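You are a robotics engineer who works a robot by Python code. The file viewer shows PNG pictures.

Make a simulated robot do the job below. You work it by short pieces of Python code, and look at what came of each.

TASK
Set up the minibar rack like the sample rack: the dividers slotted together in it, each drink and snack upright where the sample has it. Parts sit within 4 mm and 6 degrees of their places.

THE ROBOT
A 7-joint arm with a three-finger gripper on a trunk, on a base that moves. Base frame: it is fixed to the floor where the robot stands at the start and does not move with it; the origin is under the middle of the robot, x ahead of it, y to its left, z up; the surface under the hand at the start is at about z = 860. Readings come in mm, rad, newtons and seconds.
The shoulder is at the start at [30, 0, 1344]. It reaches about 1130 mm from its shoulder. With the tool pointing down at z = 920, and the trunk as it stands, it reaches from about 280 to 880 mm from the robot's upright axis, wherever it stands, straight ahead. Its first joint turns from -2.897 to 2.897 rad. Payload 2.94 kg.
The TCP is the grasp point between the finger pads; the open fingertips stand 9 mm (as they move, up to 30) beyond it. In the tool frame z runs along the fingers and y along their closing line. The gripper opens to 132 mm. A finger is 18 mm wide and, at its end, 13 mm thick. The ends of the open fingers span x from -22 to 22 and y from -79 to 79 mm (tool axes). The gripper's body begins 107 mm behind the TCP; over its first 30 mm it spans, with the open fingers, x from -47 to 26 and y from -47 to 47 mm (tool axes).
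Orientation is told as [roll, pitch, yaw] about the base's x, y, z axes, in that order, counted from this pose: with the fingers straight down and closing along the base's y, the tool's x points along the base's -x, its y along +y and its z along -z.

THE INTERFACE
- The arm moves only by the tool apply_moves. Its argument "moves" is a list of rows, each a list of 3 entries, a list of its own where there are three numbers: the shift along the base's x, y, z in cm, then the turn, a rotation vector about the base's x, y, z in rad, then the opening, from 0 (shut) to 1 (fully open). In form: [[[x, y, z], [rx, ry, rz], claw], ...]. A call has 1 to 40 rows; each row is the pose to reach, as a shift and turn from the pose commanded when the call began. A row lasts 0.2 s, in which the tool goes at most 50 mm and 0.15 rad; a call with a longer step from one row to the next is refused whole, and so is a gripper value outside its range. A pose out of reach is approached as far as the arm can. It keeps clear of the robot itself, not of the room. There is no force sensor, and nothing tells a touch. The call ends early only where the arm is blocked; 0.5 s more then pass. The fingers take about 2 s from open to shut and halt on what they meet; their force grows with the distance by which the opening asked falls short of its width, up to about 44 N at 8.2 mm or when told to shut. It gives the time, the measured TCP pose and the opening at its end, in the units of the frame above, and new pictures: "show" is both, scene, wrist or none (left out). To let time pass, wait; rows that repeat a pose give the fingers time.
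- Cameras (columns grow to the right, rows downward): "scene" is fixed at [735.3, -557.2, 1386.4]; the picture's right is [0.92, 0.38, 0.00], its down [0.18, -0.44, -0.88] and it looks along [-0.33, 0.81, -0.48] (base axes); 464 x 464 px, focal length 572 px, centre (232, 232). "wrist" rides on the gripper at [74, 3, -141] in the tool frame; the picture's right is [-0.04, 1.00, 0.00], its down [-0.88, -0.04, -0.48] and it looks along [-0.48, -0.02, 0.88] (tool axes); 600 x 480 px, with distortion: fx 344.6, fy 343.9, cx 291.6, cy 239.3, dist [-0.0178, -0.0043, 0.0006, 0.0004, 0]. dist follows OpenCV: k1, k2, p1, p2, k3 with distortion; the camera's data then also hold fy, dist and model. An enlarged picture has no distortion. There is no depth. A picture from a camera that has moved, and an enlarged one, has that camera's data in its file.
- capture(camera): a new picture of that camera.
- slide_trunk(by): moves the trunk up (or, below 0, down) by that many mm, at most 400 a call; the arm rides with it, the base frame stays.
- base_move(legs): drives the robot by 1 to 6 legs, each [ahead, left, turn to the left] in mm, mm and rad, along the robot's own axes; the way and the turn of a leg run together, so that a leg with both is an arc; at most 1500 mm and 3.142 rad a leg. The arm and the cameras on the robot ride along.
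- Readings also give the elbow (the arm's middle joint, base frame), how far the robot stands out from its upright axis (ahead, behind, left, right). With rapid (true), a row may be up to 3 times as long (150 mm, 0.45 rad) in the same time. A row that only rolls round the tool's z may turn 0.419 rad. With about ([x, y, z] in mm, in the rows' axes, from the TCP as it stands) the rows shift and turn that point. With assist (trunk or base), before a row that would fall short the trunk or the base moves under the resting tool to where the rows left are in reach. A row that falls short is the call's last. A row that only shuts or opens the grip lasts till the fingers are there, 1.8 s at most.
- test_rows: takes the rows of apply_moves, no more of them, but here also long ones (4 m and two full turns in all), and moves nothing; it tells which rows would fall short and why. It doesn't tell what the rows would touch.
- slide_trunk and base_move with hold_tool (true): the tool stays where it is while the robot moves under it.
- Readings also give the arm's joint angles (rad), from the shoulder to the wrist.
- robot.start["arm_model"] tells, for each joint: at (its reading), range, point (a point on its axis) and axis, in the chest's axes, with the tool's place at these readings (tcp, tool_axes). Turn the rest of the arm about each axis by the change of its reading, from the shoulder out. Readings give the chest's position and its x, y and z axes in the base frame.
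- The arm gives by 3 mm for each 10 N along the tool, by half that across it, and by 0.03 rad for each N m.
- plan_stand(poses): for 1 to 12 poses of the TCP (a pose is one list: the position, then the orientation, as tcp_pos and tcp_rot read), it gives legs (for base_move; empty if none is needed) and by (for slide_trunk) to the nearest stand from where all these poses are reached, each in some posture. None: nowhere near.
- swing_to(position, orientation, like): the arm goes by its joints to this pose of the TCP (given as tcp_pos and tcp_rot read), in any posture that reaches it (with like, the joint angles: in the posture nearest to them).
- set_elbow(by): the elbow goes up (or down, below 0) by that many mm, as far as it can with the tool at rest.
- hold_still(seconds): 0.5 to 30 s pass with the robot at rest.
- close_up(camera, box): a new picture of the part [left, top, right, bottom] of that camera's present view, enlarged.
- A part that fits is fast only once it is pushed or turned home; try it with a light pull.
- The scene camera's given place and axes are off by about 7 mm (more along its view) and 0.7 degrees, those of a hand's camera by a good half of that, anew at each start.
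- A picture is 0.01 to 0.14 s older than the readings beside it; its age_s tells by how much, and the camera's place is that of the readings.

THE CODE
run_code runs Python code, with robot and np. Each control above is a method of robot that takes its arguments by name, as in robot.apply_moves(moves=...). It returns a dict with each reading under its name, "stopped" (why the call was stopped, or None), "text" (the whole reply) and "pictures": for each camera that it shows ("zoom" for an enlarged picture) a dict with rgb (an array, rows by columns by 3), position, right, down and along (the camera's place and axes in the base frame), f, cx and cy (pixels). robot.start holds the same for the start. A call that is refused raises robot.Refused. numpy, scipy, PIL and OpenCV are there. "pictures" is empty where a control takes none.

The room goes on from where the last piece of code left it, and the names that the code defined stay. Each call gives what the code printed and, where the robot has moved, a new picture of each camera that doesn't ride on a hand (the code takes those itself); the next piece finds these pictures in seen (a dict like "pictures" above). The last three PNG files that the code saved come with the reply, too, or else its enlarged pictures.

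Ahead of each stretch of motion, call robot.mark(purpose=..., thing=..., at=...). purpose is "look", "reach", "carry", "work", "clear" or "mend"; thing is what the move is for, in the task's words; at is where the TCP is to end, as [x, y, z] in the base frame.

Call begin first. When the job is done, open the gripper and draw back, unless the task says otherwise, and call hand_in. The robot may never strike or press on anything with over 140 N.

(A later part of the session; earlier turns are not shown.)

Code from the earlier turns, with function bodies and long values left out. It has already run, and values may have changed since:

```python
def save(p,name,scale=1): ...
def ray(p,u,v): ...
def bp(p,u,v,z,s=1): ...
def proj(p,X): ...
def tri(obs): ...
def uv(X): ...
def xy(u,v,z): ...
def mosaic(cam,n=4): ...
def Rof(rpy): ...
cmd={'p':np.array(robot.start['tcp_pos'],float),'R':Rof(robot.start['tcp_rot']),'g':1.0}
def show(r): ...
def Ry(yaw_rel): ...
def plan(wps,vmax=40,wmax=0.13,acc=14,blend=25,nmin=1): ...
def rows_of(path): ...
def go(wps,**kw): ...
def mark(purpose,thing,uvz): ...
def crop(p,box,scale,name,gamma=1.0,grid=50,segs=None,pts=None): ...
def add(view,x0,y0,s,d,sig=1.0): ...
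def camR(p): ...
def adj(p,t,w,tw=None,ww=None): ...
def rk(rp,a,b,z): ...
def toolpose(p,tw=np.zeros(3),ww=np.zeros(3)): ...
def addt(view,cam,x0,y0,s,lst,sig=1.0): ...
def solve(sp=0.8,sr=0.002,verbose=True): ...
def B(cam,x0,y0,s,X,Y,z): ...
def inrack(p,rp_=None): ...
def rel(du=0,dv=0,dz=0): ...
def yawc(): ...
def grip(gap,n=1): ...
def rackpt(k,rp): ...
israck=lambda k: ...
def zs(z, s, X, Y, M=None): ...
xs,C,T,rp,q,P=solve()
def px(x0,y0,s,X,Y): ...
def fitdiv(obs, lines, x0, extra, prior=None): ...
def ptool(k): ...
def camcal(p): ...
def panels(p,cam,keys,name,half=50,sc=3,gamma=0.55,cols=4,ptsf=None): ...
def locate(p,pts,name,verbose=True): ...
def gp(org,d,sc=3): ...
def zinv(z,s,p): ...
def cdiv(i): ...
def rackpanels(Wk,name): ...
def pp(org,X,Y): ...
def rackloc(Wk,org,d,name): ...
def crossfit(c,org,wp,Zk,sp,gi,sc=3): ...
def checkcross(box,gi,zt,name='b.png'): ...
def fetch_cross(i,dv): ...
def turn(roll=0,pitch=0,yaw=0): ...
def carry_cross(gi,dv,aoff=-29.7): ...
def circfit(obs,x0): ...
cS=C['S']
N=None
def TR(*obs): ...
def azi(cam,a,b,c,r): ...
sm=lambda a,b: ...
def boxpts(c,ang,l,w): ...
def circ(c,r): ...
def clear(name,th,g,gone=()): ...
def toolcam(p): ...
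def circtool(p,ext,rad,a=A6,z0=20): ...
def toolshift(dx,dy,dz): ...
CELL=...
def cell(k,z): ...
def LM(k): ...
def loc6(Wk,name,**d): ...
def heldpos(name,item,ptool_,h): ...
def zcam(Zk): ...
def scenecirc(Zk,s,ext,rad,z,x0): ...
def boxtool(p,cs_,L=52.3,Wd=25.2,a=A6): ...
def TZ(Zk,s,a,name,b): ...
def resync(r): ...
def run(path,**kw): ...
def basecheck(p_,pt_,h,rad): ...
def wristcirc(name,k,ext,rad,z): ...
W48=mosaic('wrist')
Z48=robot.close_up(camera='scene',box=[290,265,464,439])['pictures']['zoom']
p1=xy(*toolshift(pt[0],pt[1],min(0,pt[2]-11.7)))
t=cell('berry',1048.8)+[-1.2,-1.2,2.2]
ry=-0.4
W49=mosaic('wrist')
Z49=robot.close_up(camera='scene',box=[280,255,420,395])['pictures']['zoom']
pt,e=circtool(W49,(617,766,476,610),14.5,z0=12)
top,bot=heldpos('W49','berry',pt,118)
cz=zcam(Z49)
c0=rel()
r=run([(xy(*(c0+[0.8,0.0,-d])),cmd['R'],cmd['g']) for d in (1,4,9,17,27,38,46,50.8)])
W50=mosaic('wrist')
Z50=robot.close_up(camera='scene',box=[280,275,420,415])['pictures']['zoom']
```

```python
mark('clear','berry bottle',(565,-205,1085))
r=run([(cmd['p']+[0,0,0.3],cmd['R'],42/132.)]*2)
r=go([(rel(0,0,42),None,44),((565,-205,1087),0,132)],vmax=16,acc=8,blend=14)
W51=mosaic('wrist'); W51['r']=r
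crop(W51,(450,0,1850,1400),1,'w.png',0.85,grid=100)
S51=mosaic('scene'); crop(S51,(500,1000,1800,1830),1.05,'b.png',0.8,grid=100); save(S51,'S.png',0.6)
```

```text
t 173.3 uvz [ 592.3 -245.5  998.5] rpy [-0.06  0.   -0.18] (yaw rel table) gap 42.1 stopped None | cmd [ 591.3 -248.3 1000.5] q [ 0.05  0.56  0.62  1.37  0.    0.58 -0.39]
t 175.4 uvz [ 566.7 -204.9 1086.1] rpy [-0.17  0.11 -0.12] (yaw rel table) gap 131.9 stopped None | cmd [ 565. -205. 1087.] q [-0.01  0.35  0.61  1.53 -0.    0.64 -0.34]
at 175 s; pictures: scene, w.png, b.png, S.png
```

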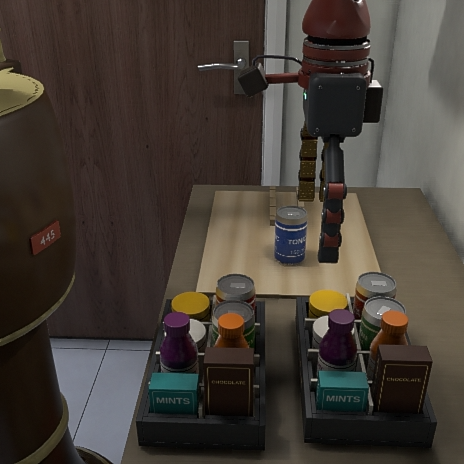

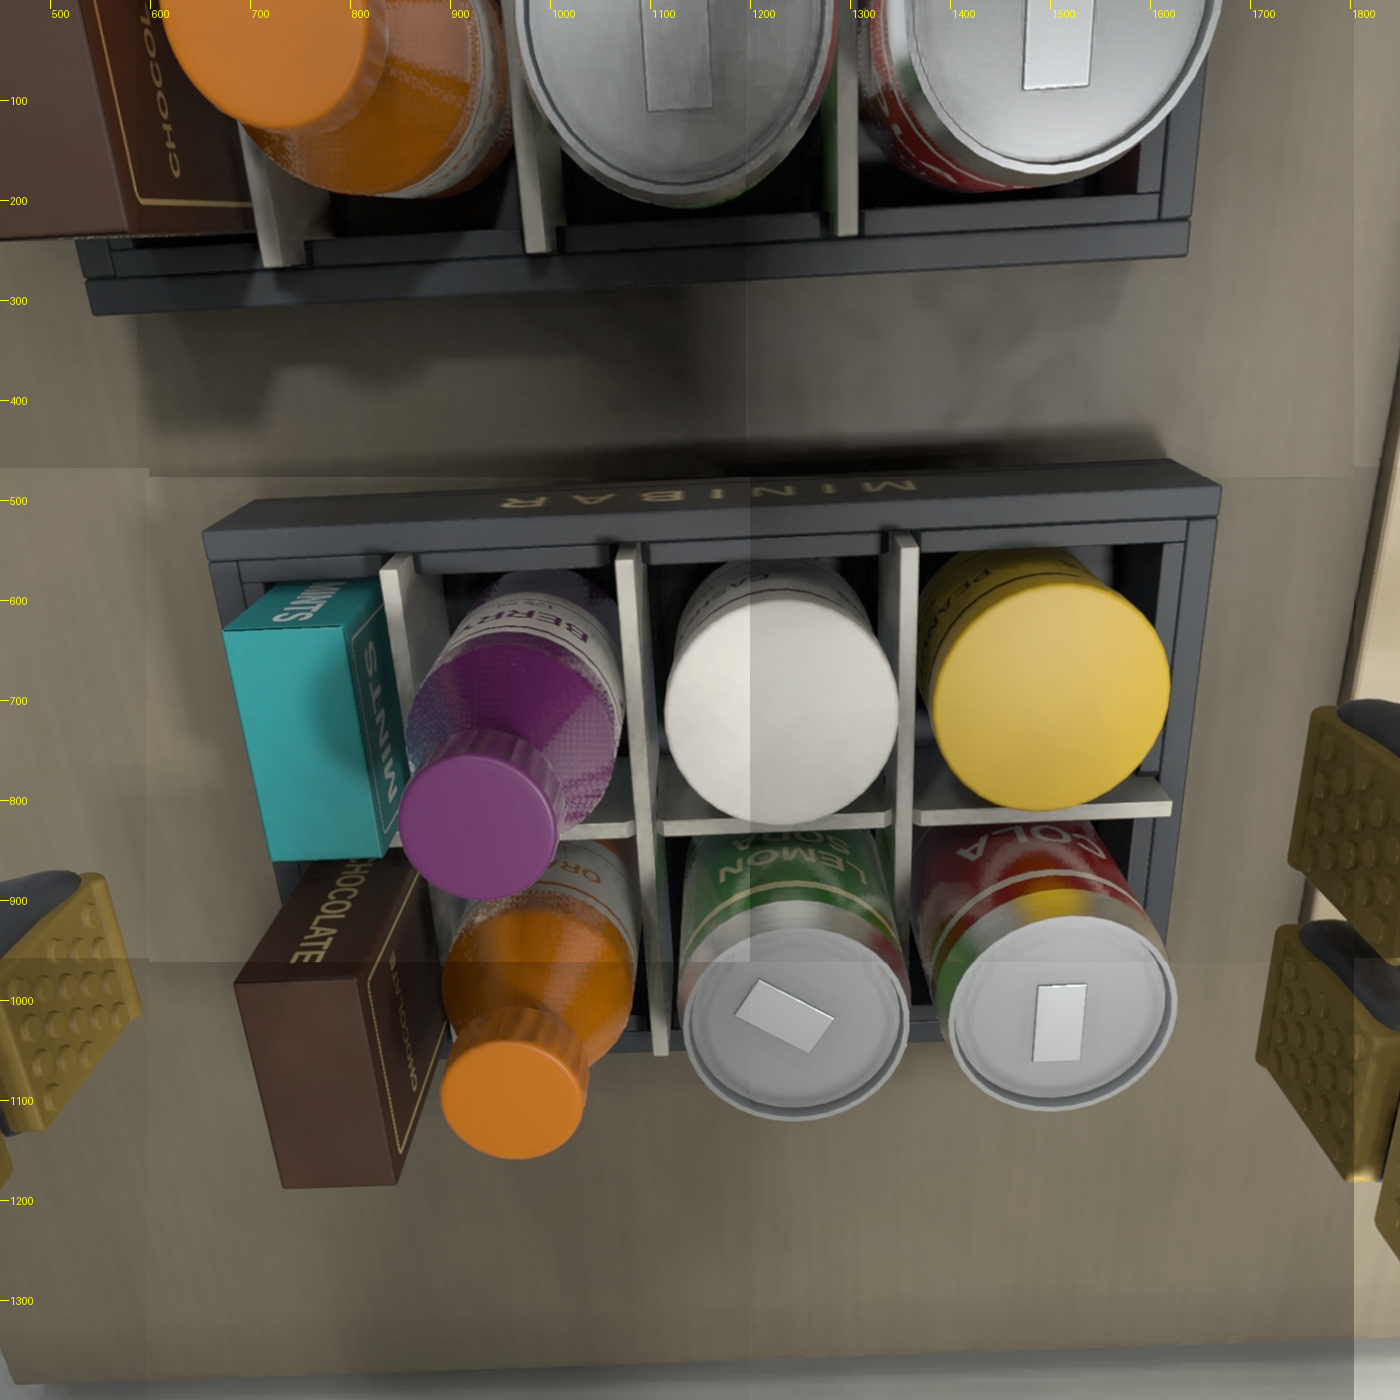

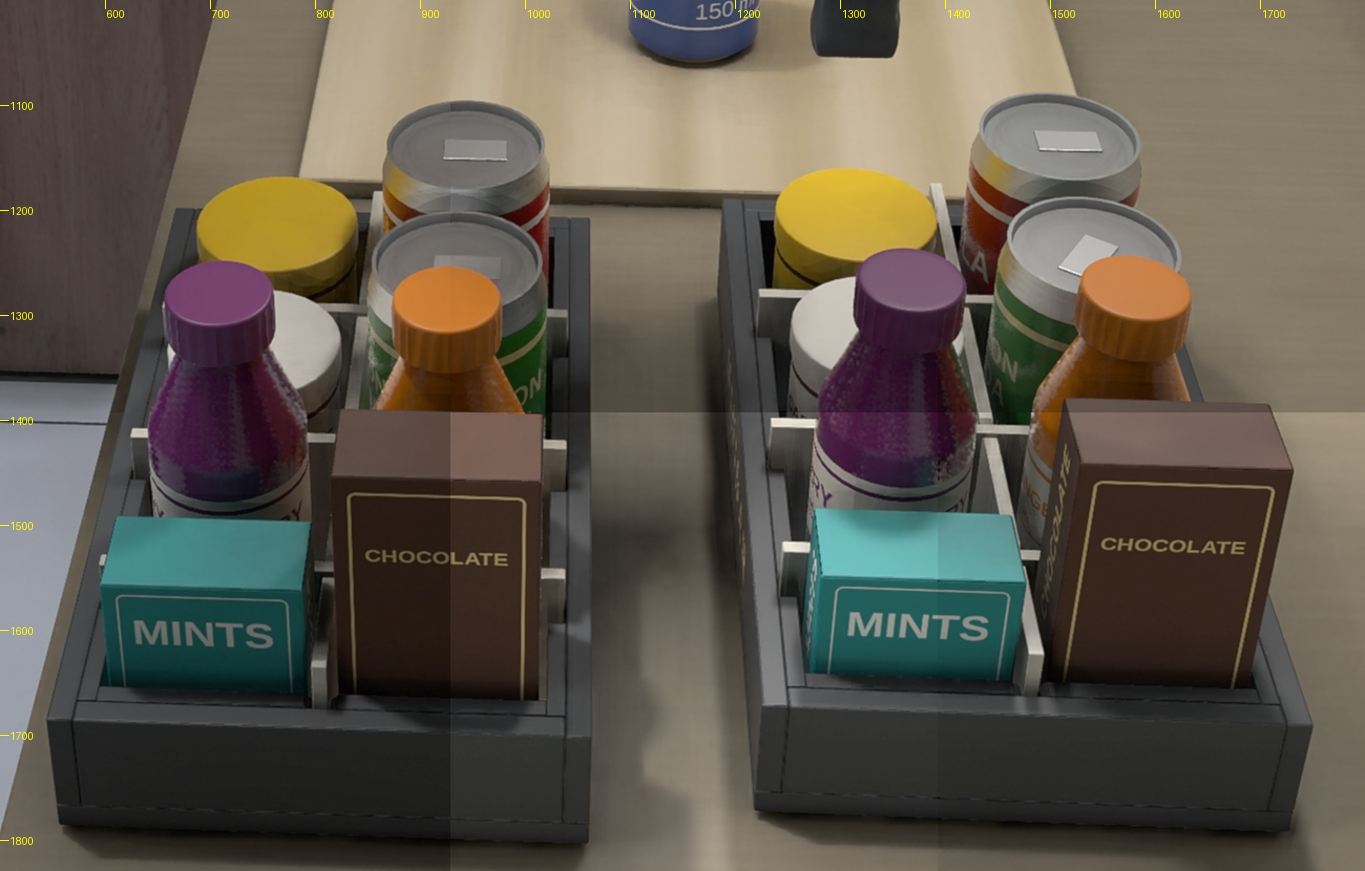

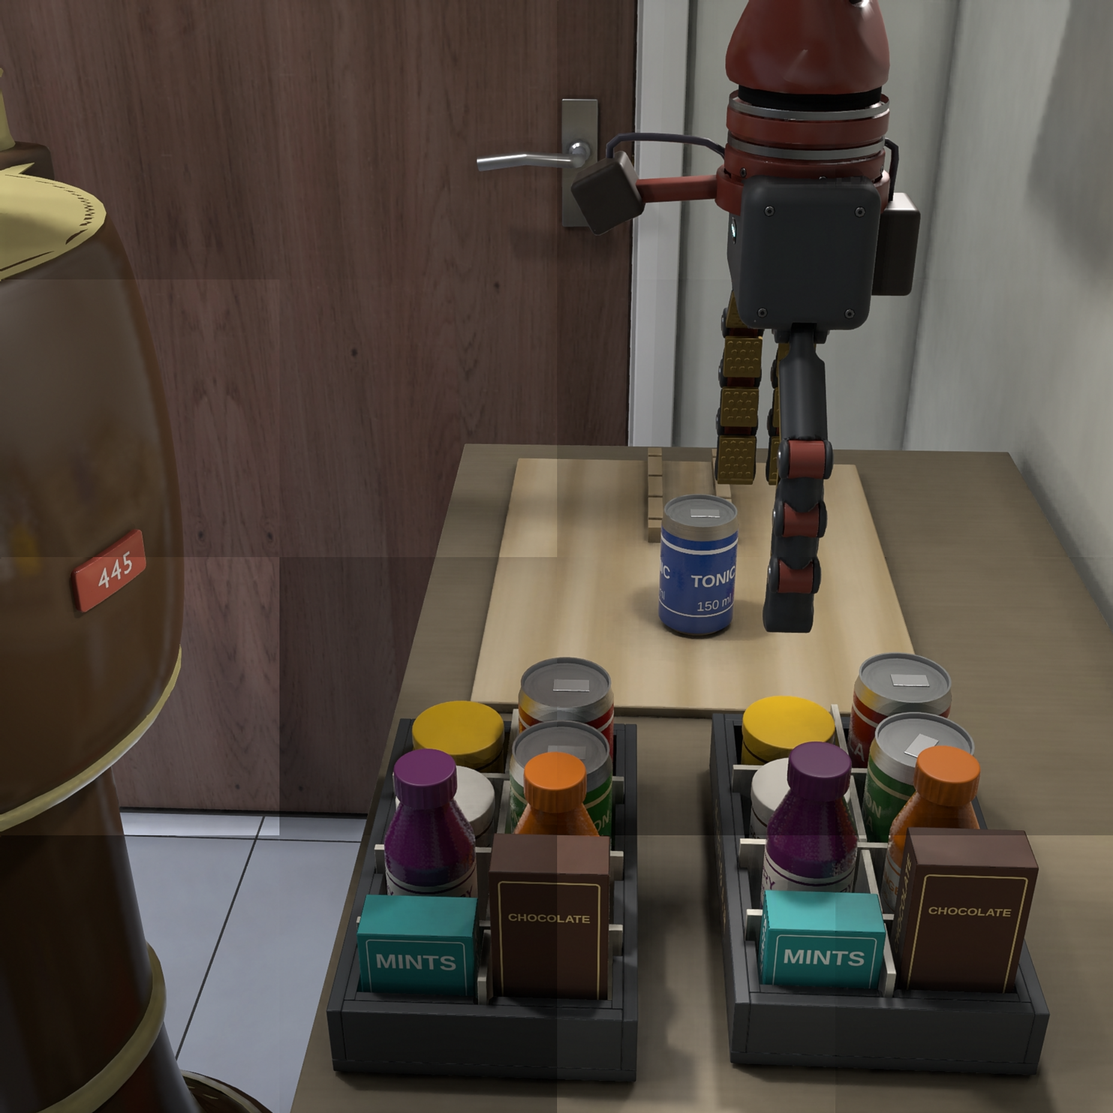

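```python
AW=(450,0,1); AS=(500,1000,1.05)
locate(W51,[(LM(k),px(*AW,*v)) for k,v in dict(O_an=(201,532),M_an=(237,561),O_af=(1222,485),M_af=(1188,519),I_af=(1163,543),B_af=(1170,459),SO_bn=(93,316),SO_bf=(1187,256),X2bc=(661,1055),X2ac=(625,562),X3ac=(909,546),X1ac=(388,570),Lf=(1171,808)).items()],'W51')
cw=C['W51']
for k,ew,es,x0 in [('berry',(399,557,756,899),(856,965,248,311),(985,14.5)),('orange',(440,585,1039,1159),(1081,1190,255,319),(985,14.5)),('lemon',(684,909,927,1120),(1007,1181,197,N),(956,25)),('cola',(948,1177,915,1111),(978,1141,93,180),(956,25)),('cashews',(664,898,599,824),(791,N,N,N),(923,26)),('peanuts',(932,1170,585,811),(776,936,168,N),(923,26))]:
    c=cell(k,0); x,e=circfit([(cw,AW,ew),(cS,AS,es)],(c[0],c[1])+x0); print(k,'offset a,b / top z',inrack(x[:3])-[*CELL[k],0],'r',round(x[3],1),'res',round(e,1))
for k,prs in [('mints',[((223,631),(826,577)),((271,861),(1024,582)),((382,857),(1013,515)),((341,627),(815,509))]),('choc',[((234,984),(1078,462)),((283,1189),(1293,469)),((397,1184),(1270,405)),((357,979),(1065,398))])]:
    Q=np.array([inrack(TR((cw,AW,a),(cS,AS,b))[0]) for a,b in prs]); d=Q[1]+Q[2]-Q[0]-Q[3]
    print(k,Q.mean(0)-[*CELL[k],0],'yaw',round(np.degrees(np.arctan2(d[1],d[0])),1),'tops',Q[:,2])
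```

```text
corr [ 0.02 -1.07 -0.24 -0.32 -0.59 -1.24] rms 0.9067884923286276 max 2.0380359120110825
W51 tool [ 566.1  -203.1  1085.68] [-0.18  0.27 -0.17] in rack [ -56.43   -0.11 1085.68]
berry offset a,b / top z [ -0.98   1.16 985.61] r 14.2 res 2.1
orange offset a,b / top z [ -2.6    0.66 985.42] r 14.4 res 1.2
lemon offset a,b / top z [  0.43   2.93 955.63] r 24.9 res 0.4
cola offset a,b / top z [  0.1    0.32 955.83] r 25.0 res 0.7
cashews offset a,b / top z [  0.38   2.1  923.66] r 25.8 res 0.3
peanuts offset a,b / top z [ -0.29   0.27 923.92] r 25.7 res 1.2
mints [  0.19  -1.72 933.31] yaw 0.1 tops [932.87 933.62 933.3  933.46]
choc [  1.1    0.17 972.35] yaw -0.0 tops [972.8  972.56 971.79 972.25]
at 175 s; pictures: none, as the robot has not moved
```

Request:
hand_in()

```text
Handed in.
```

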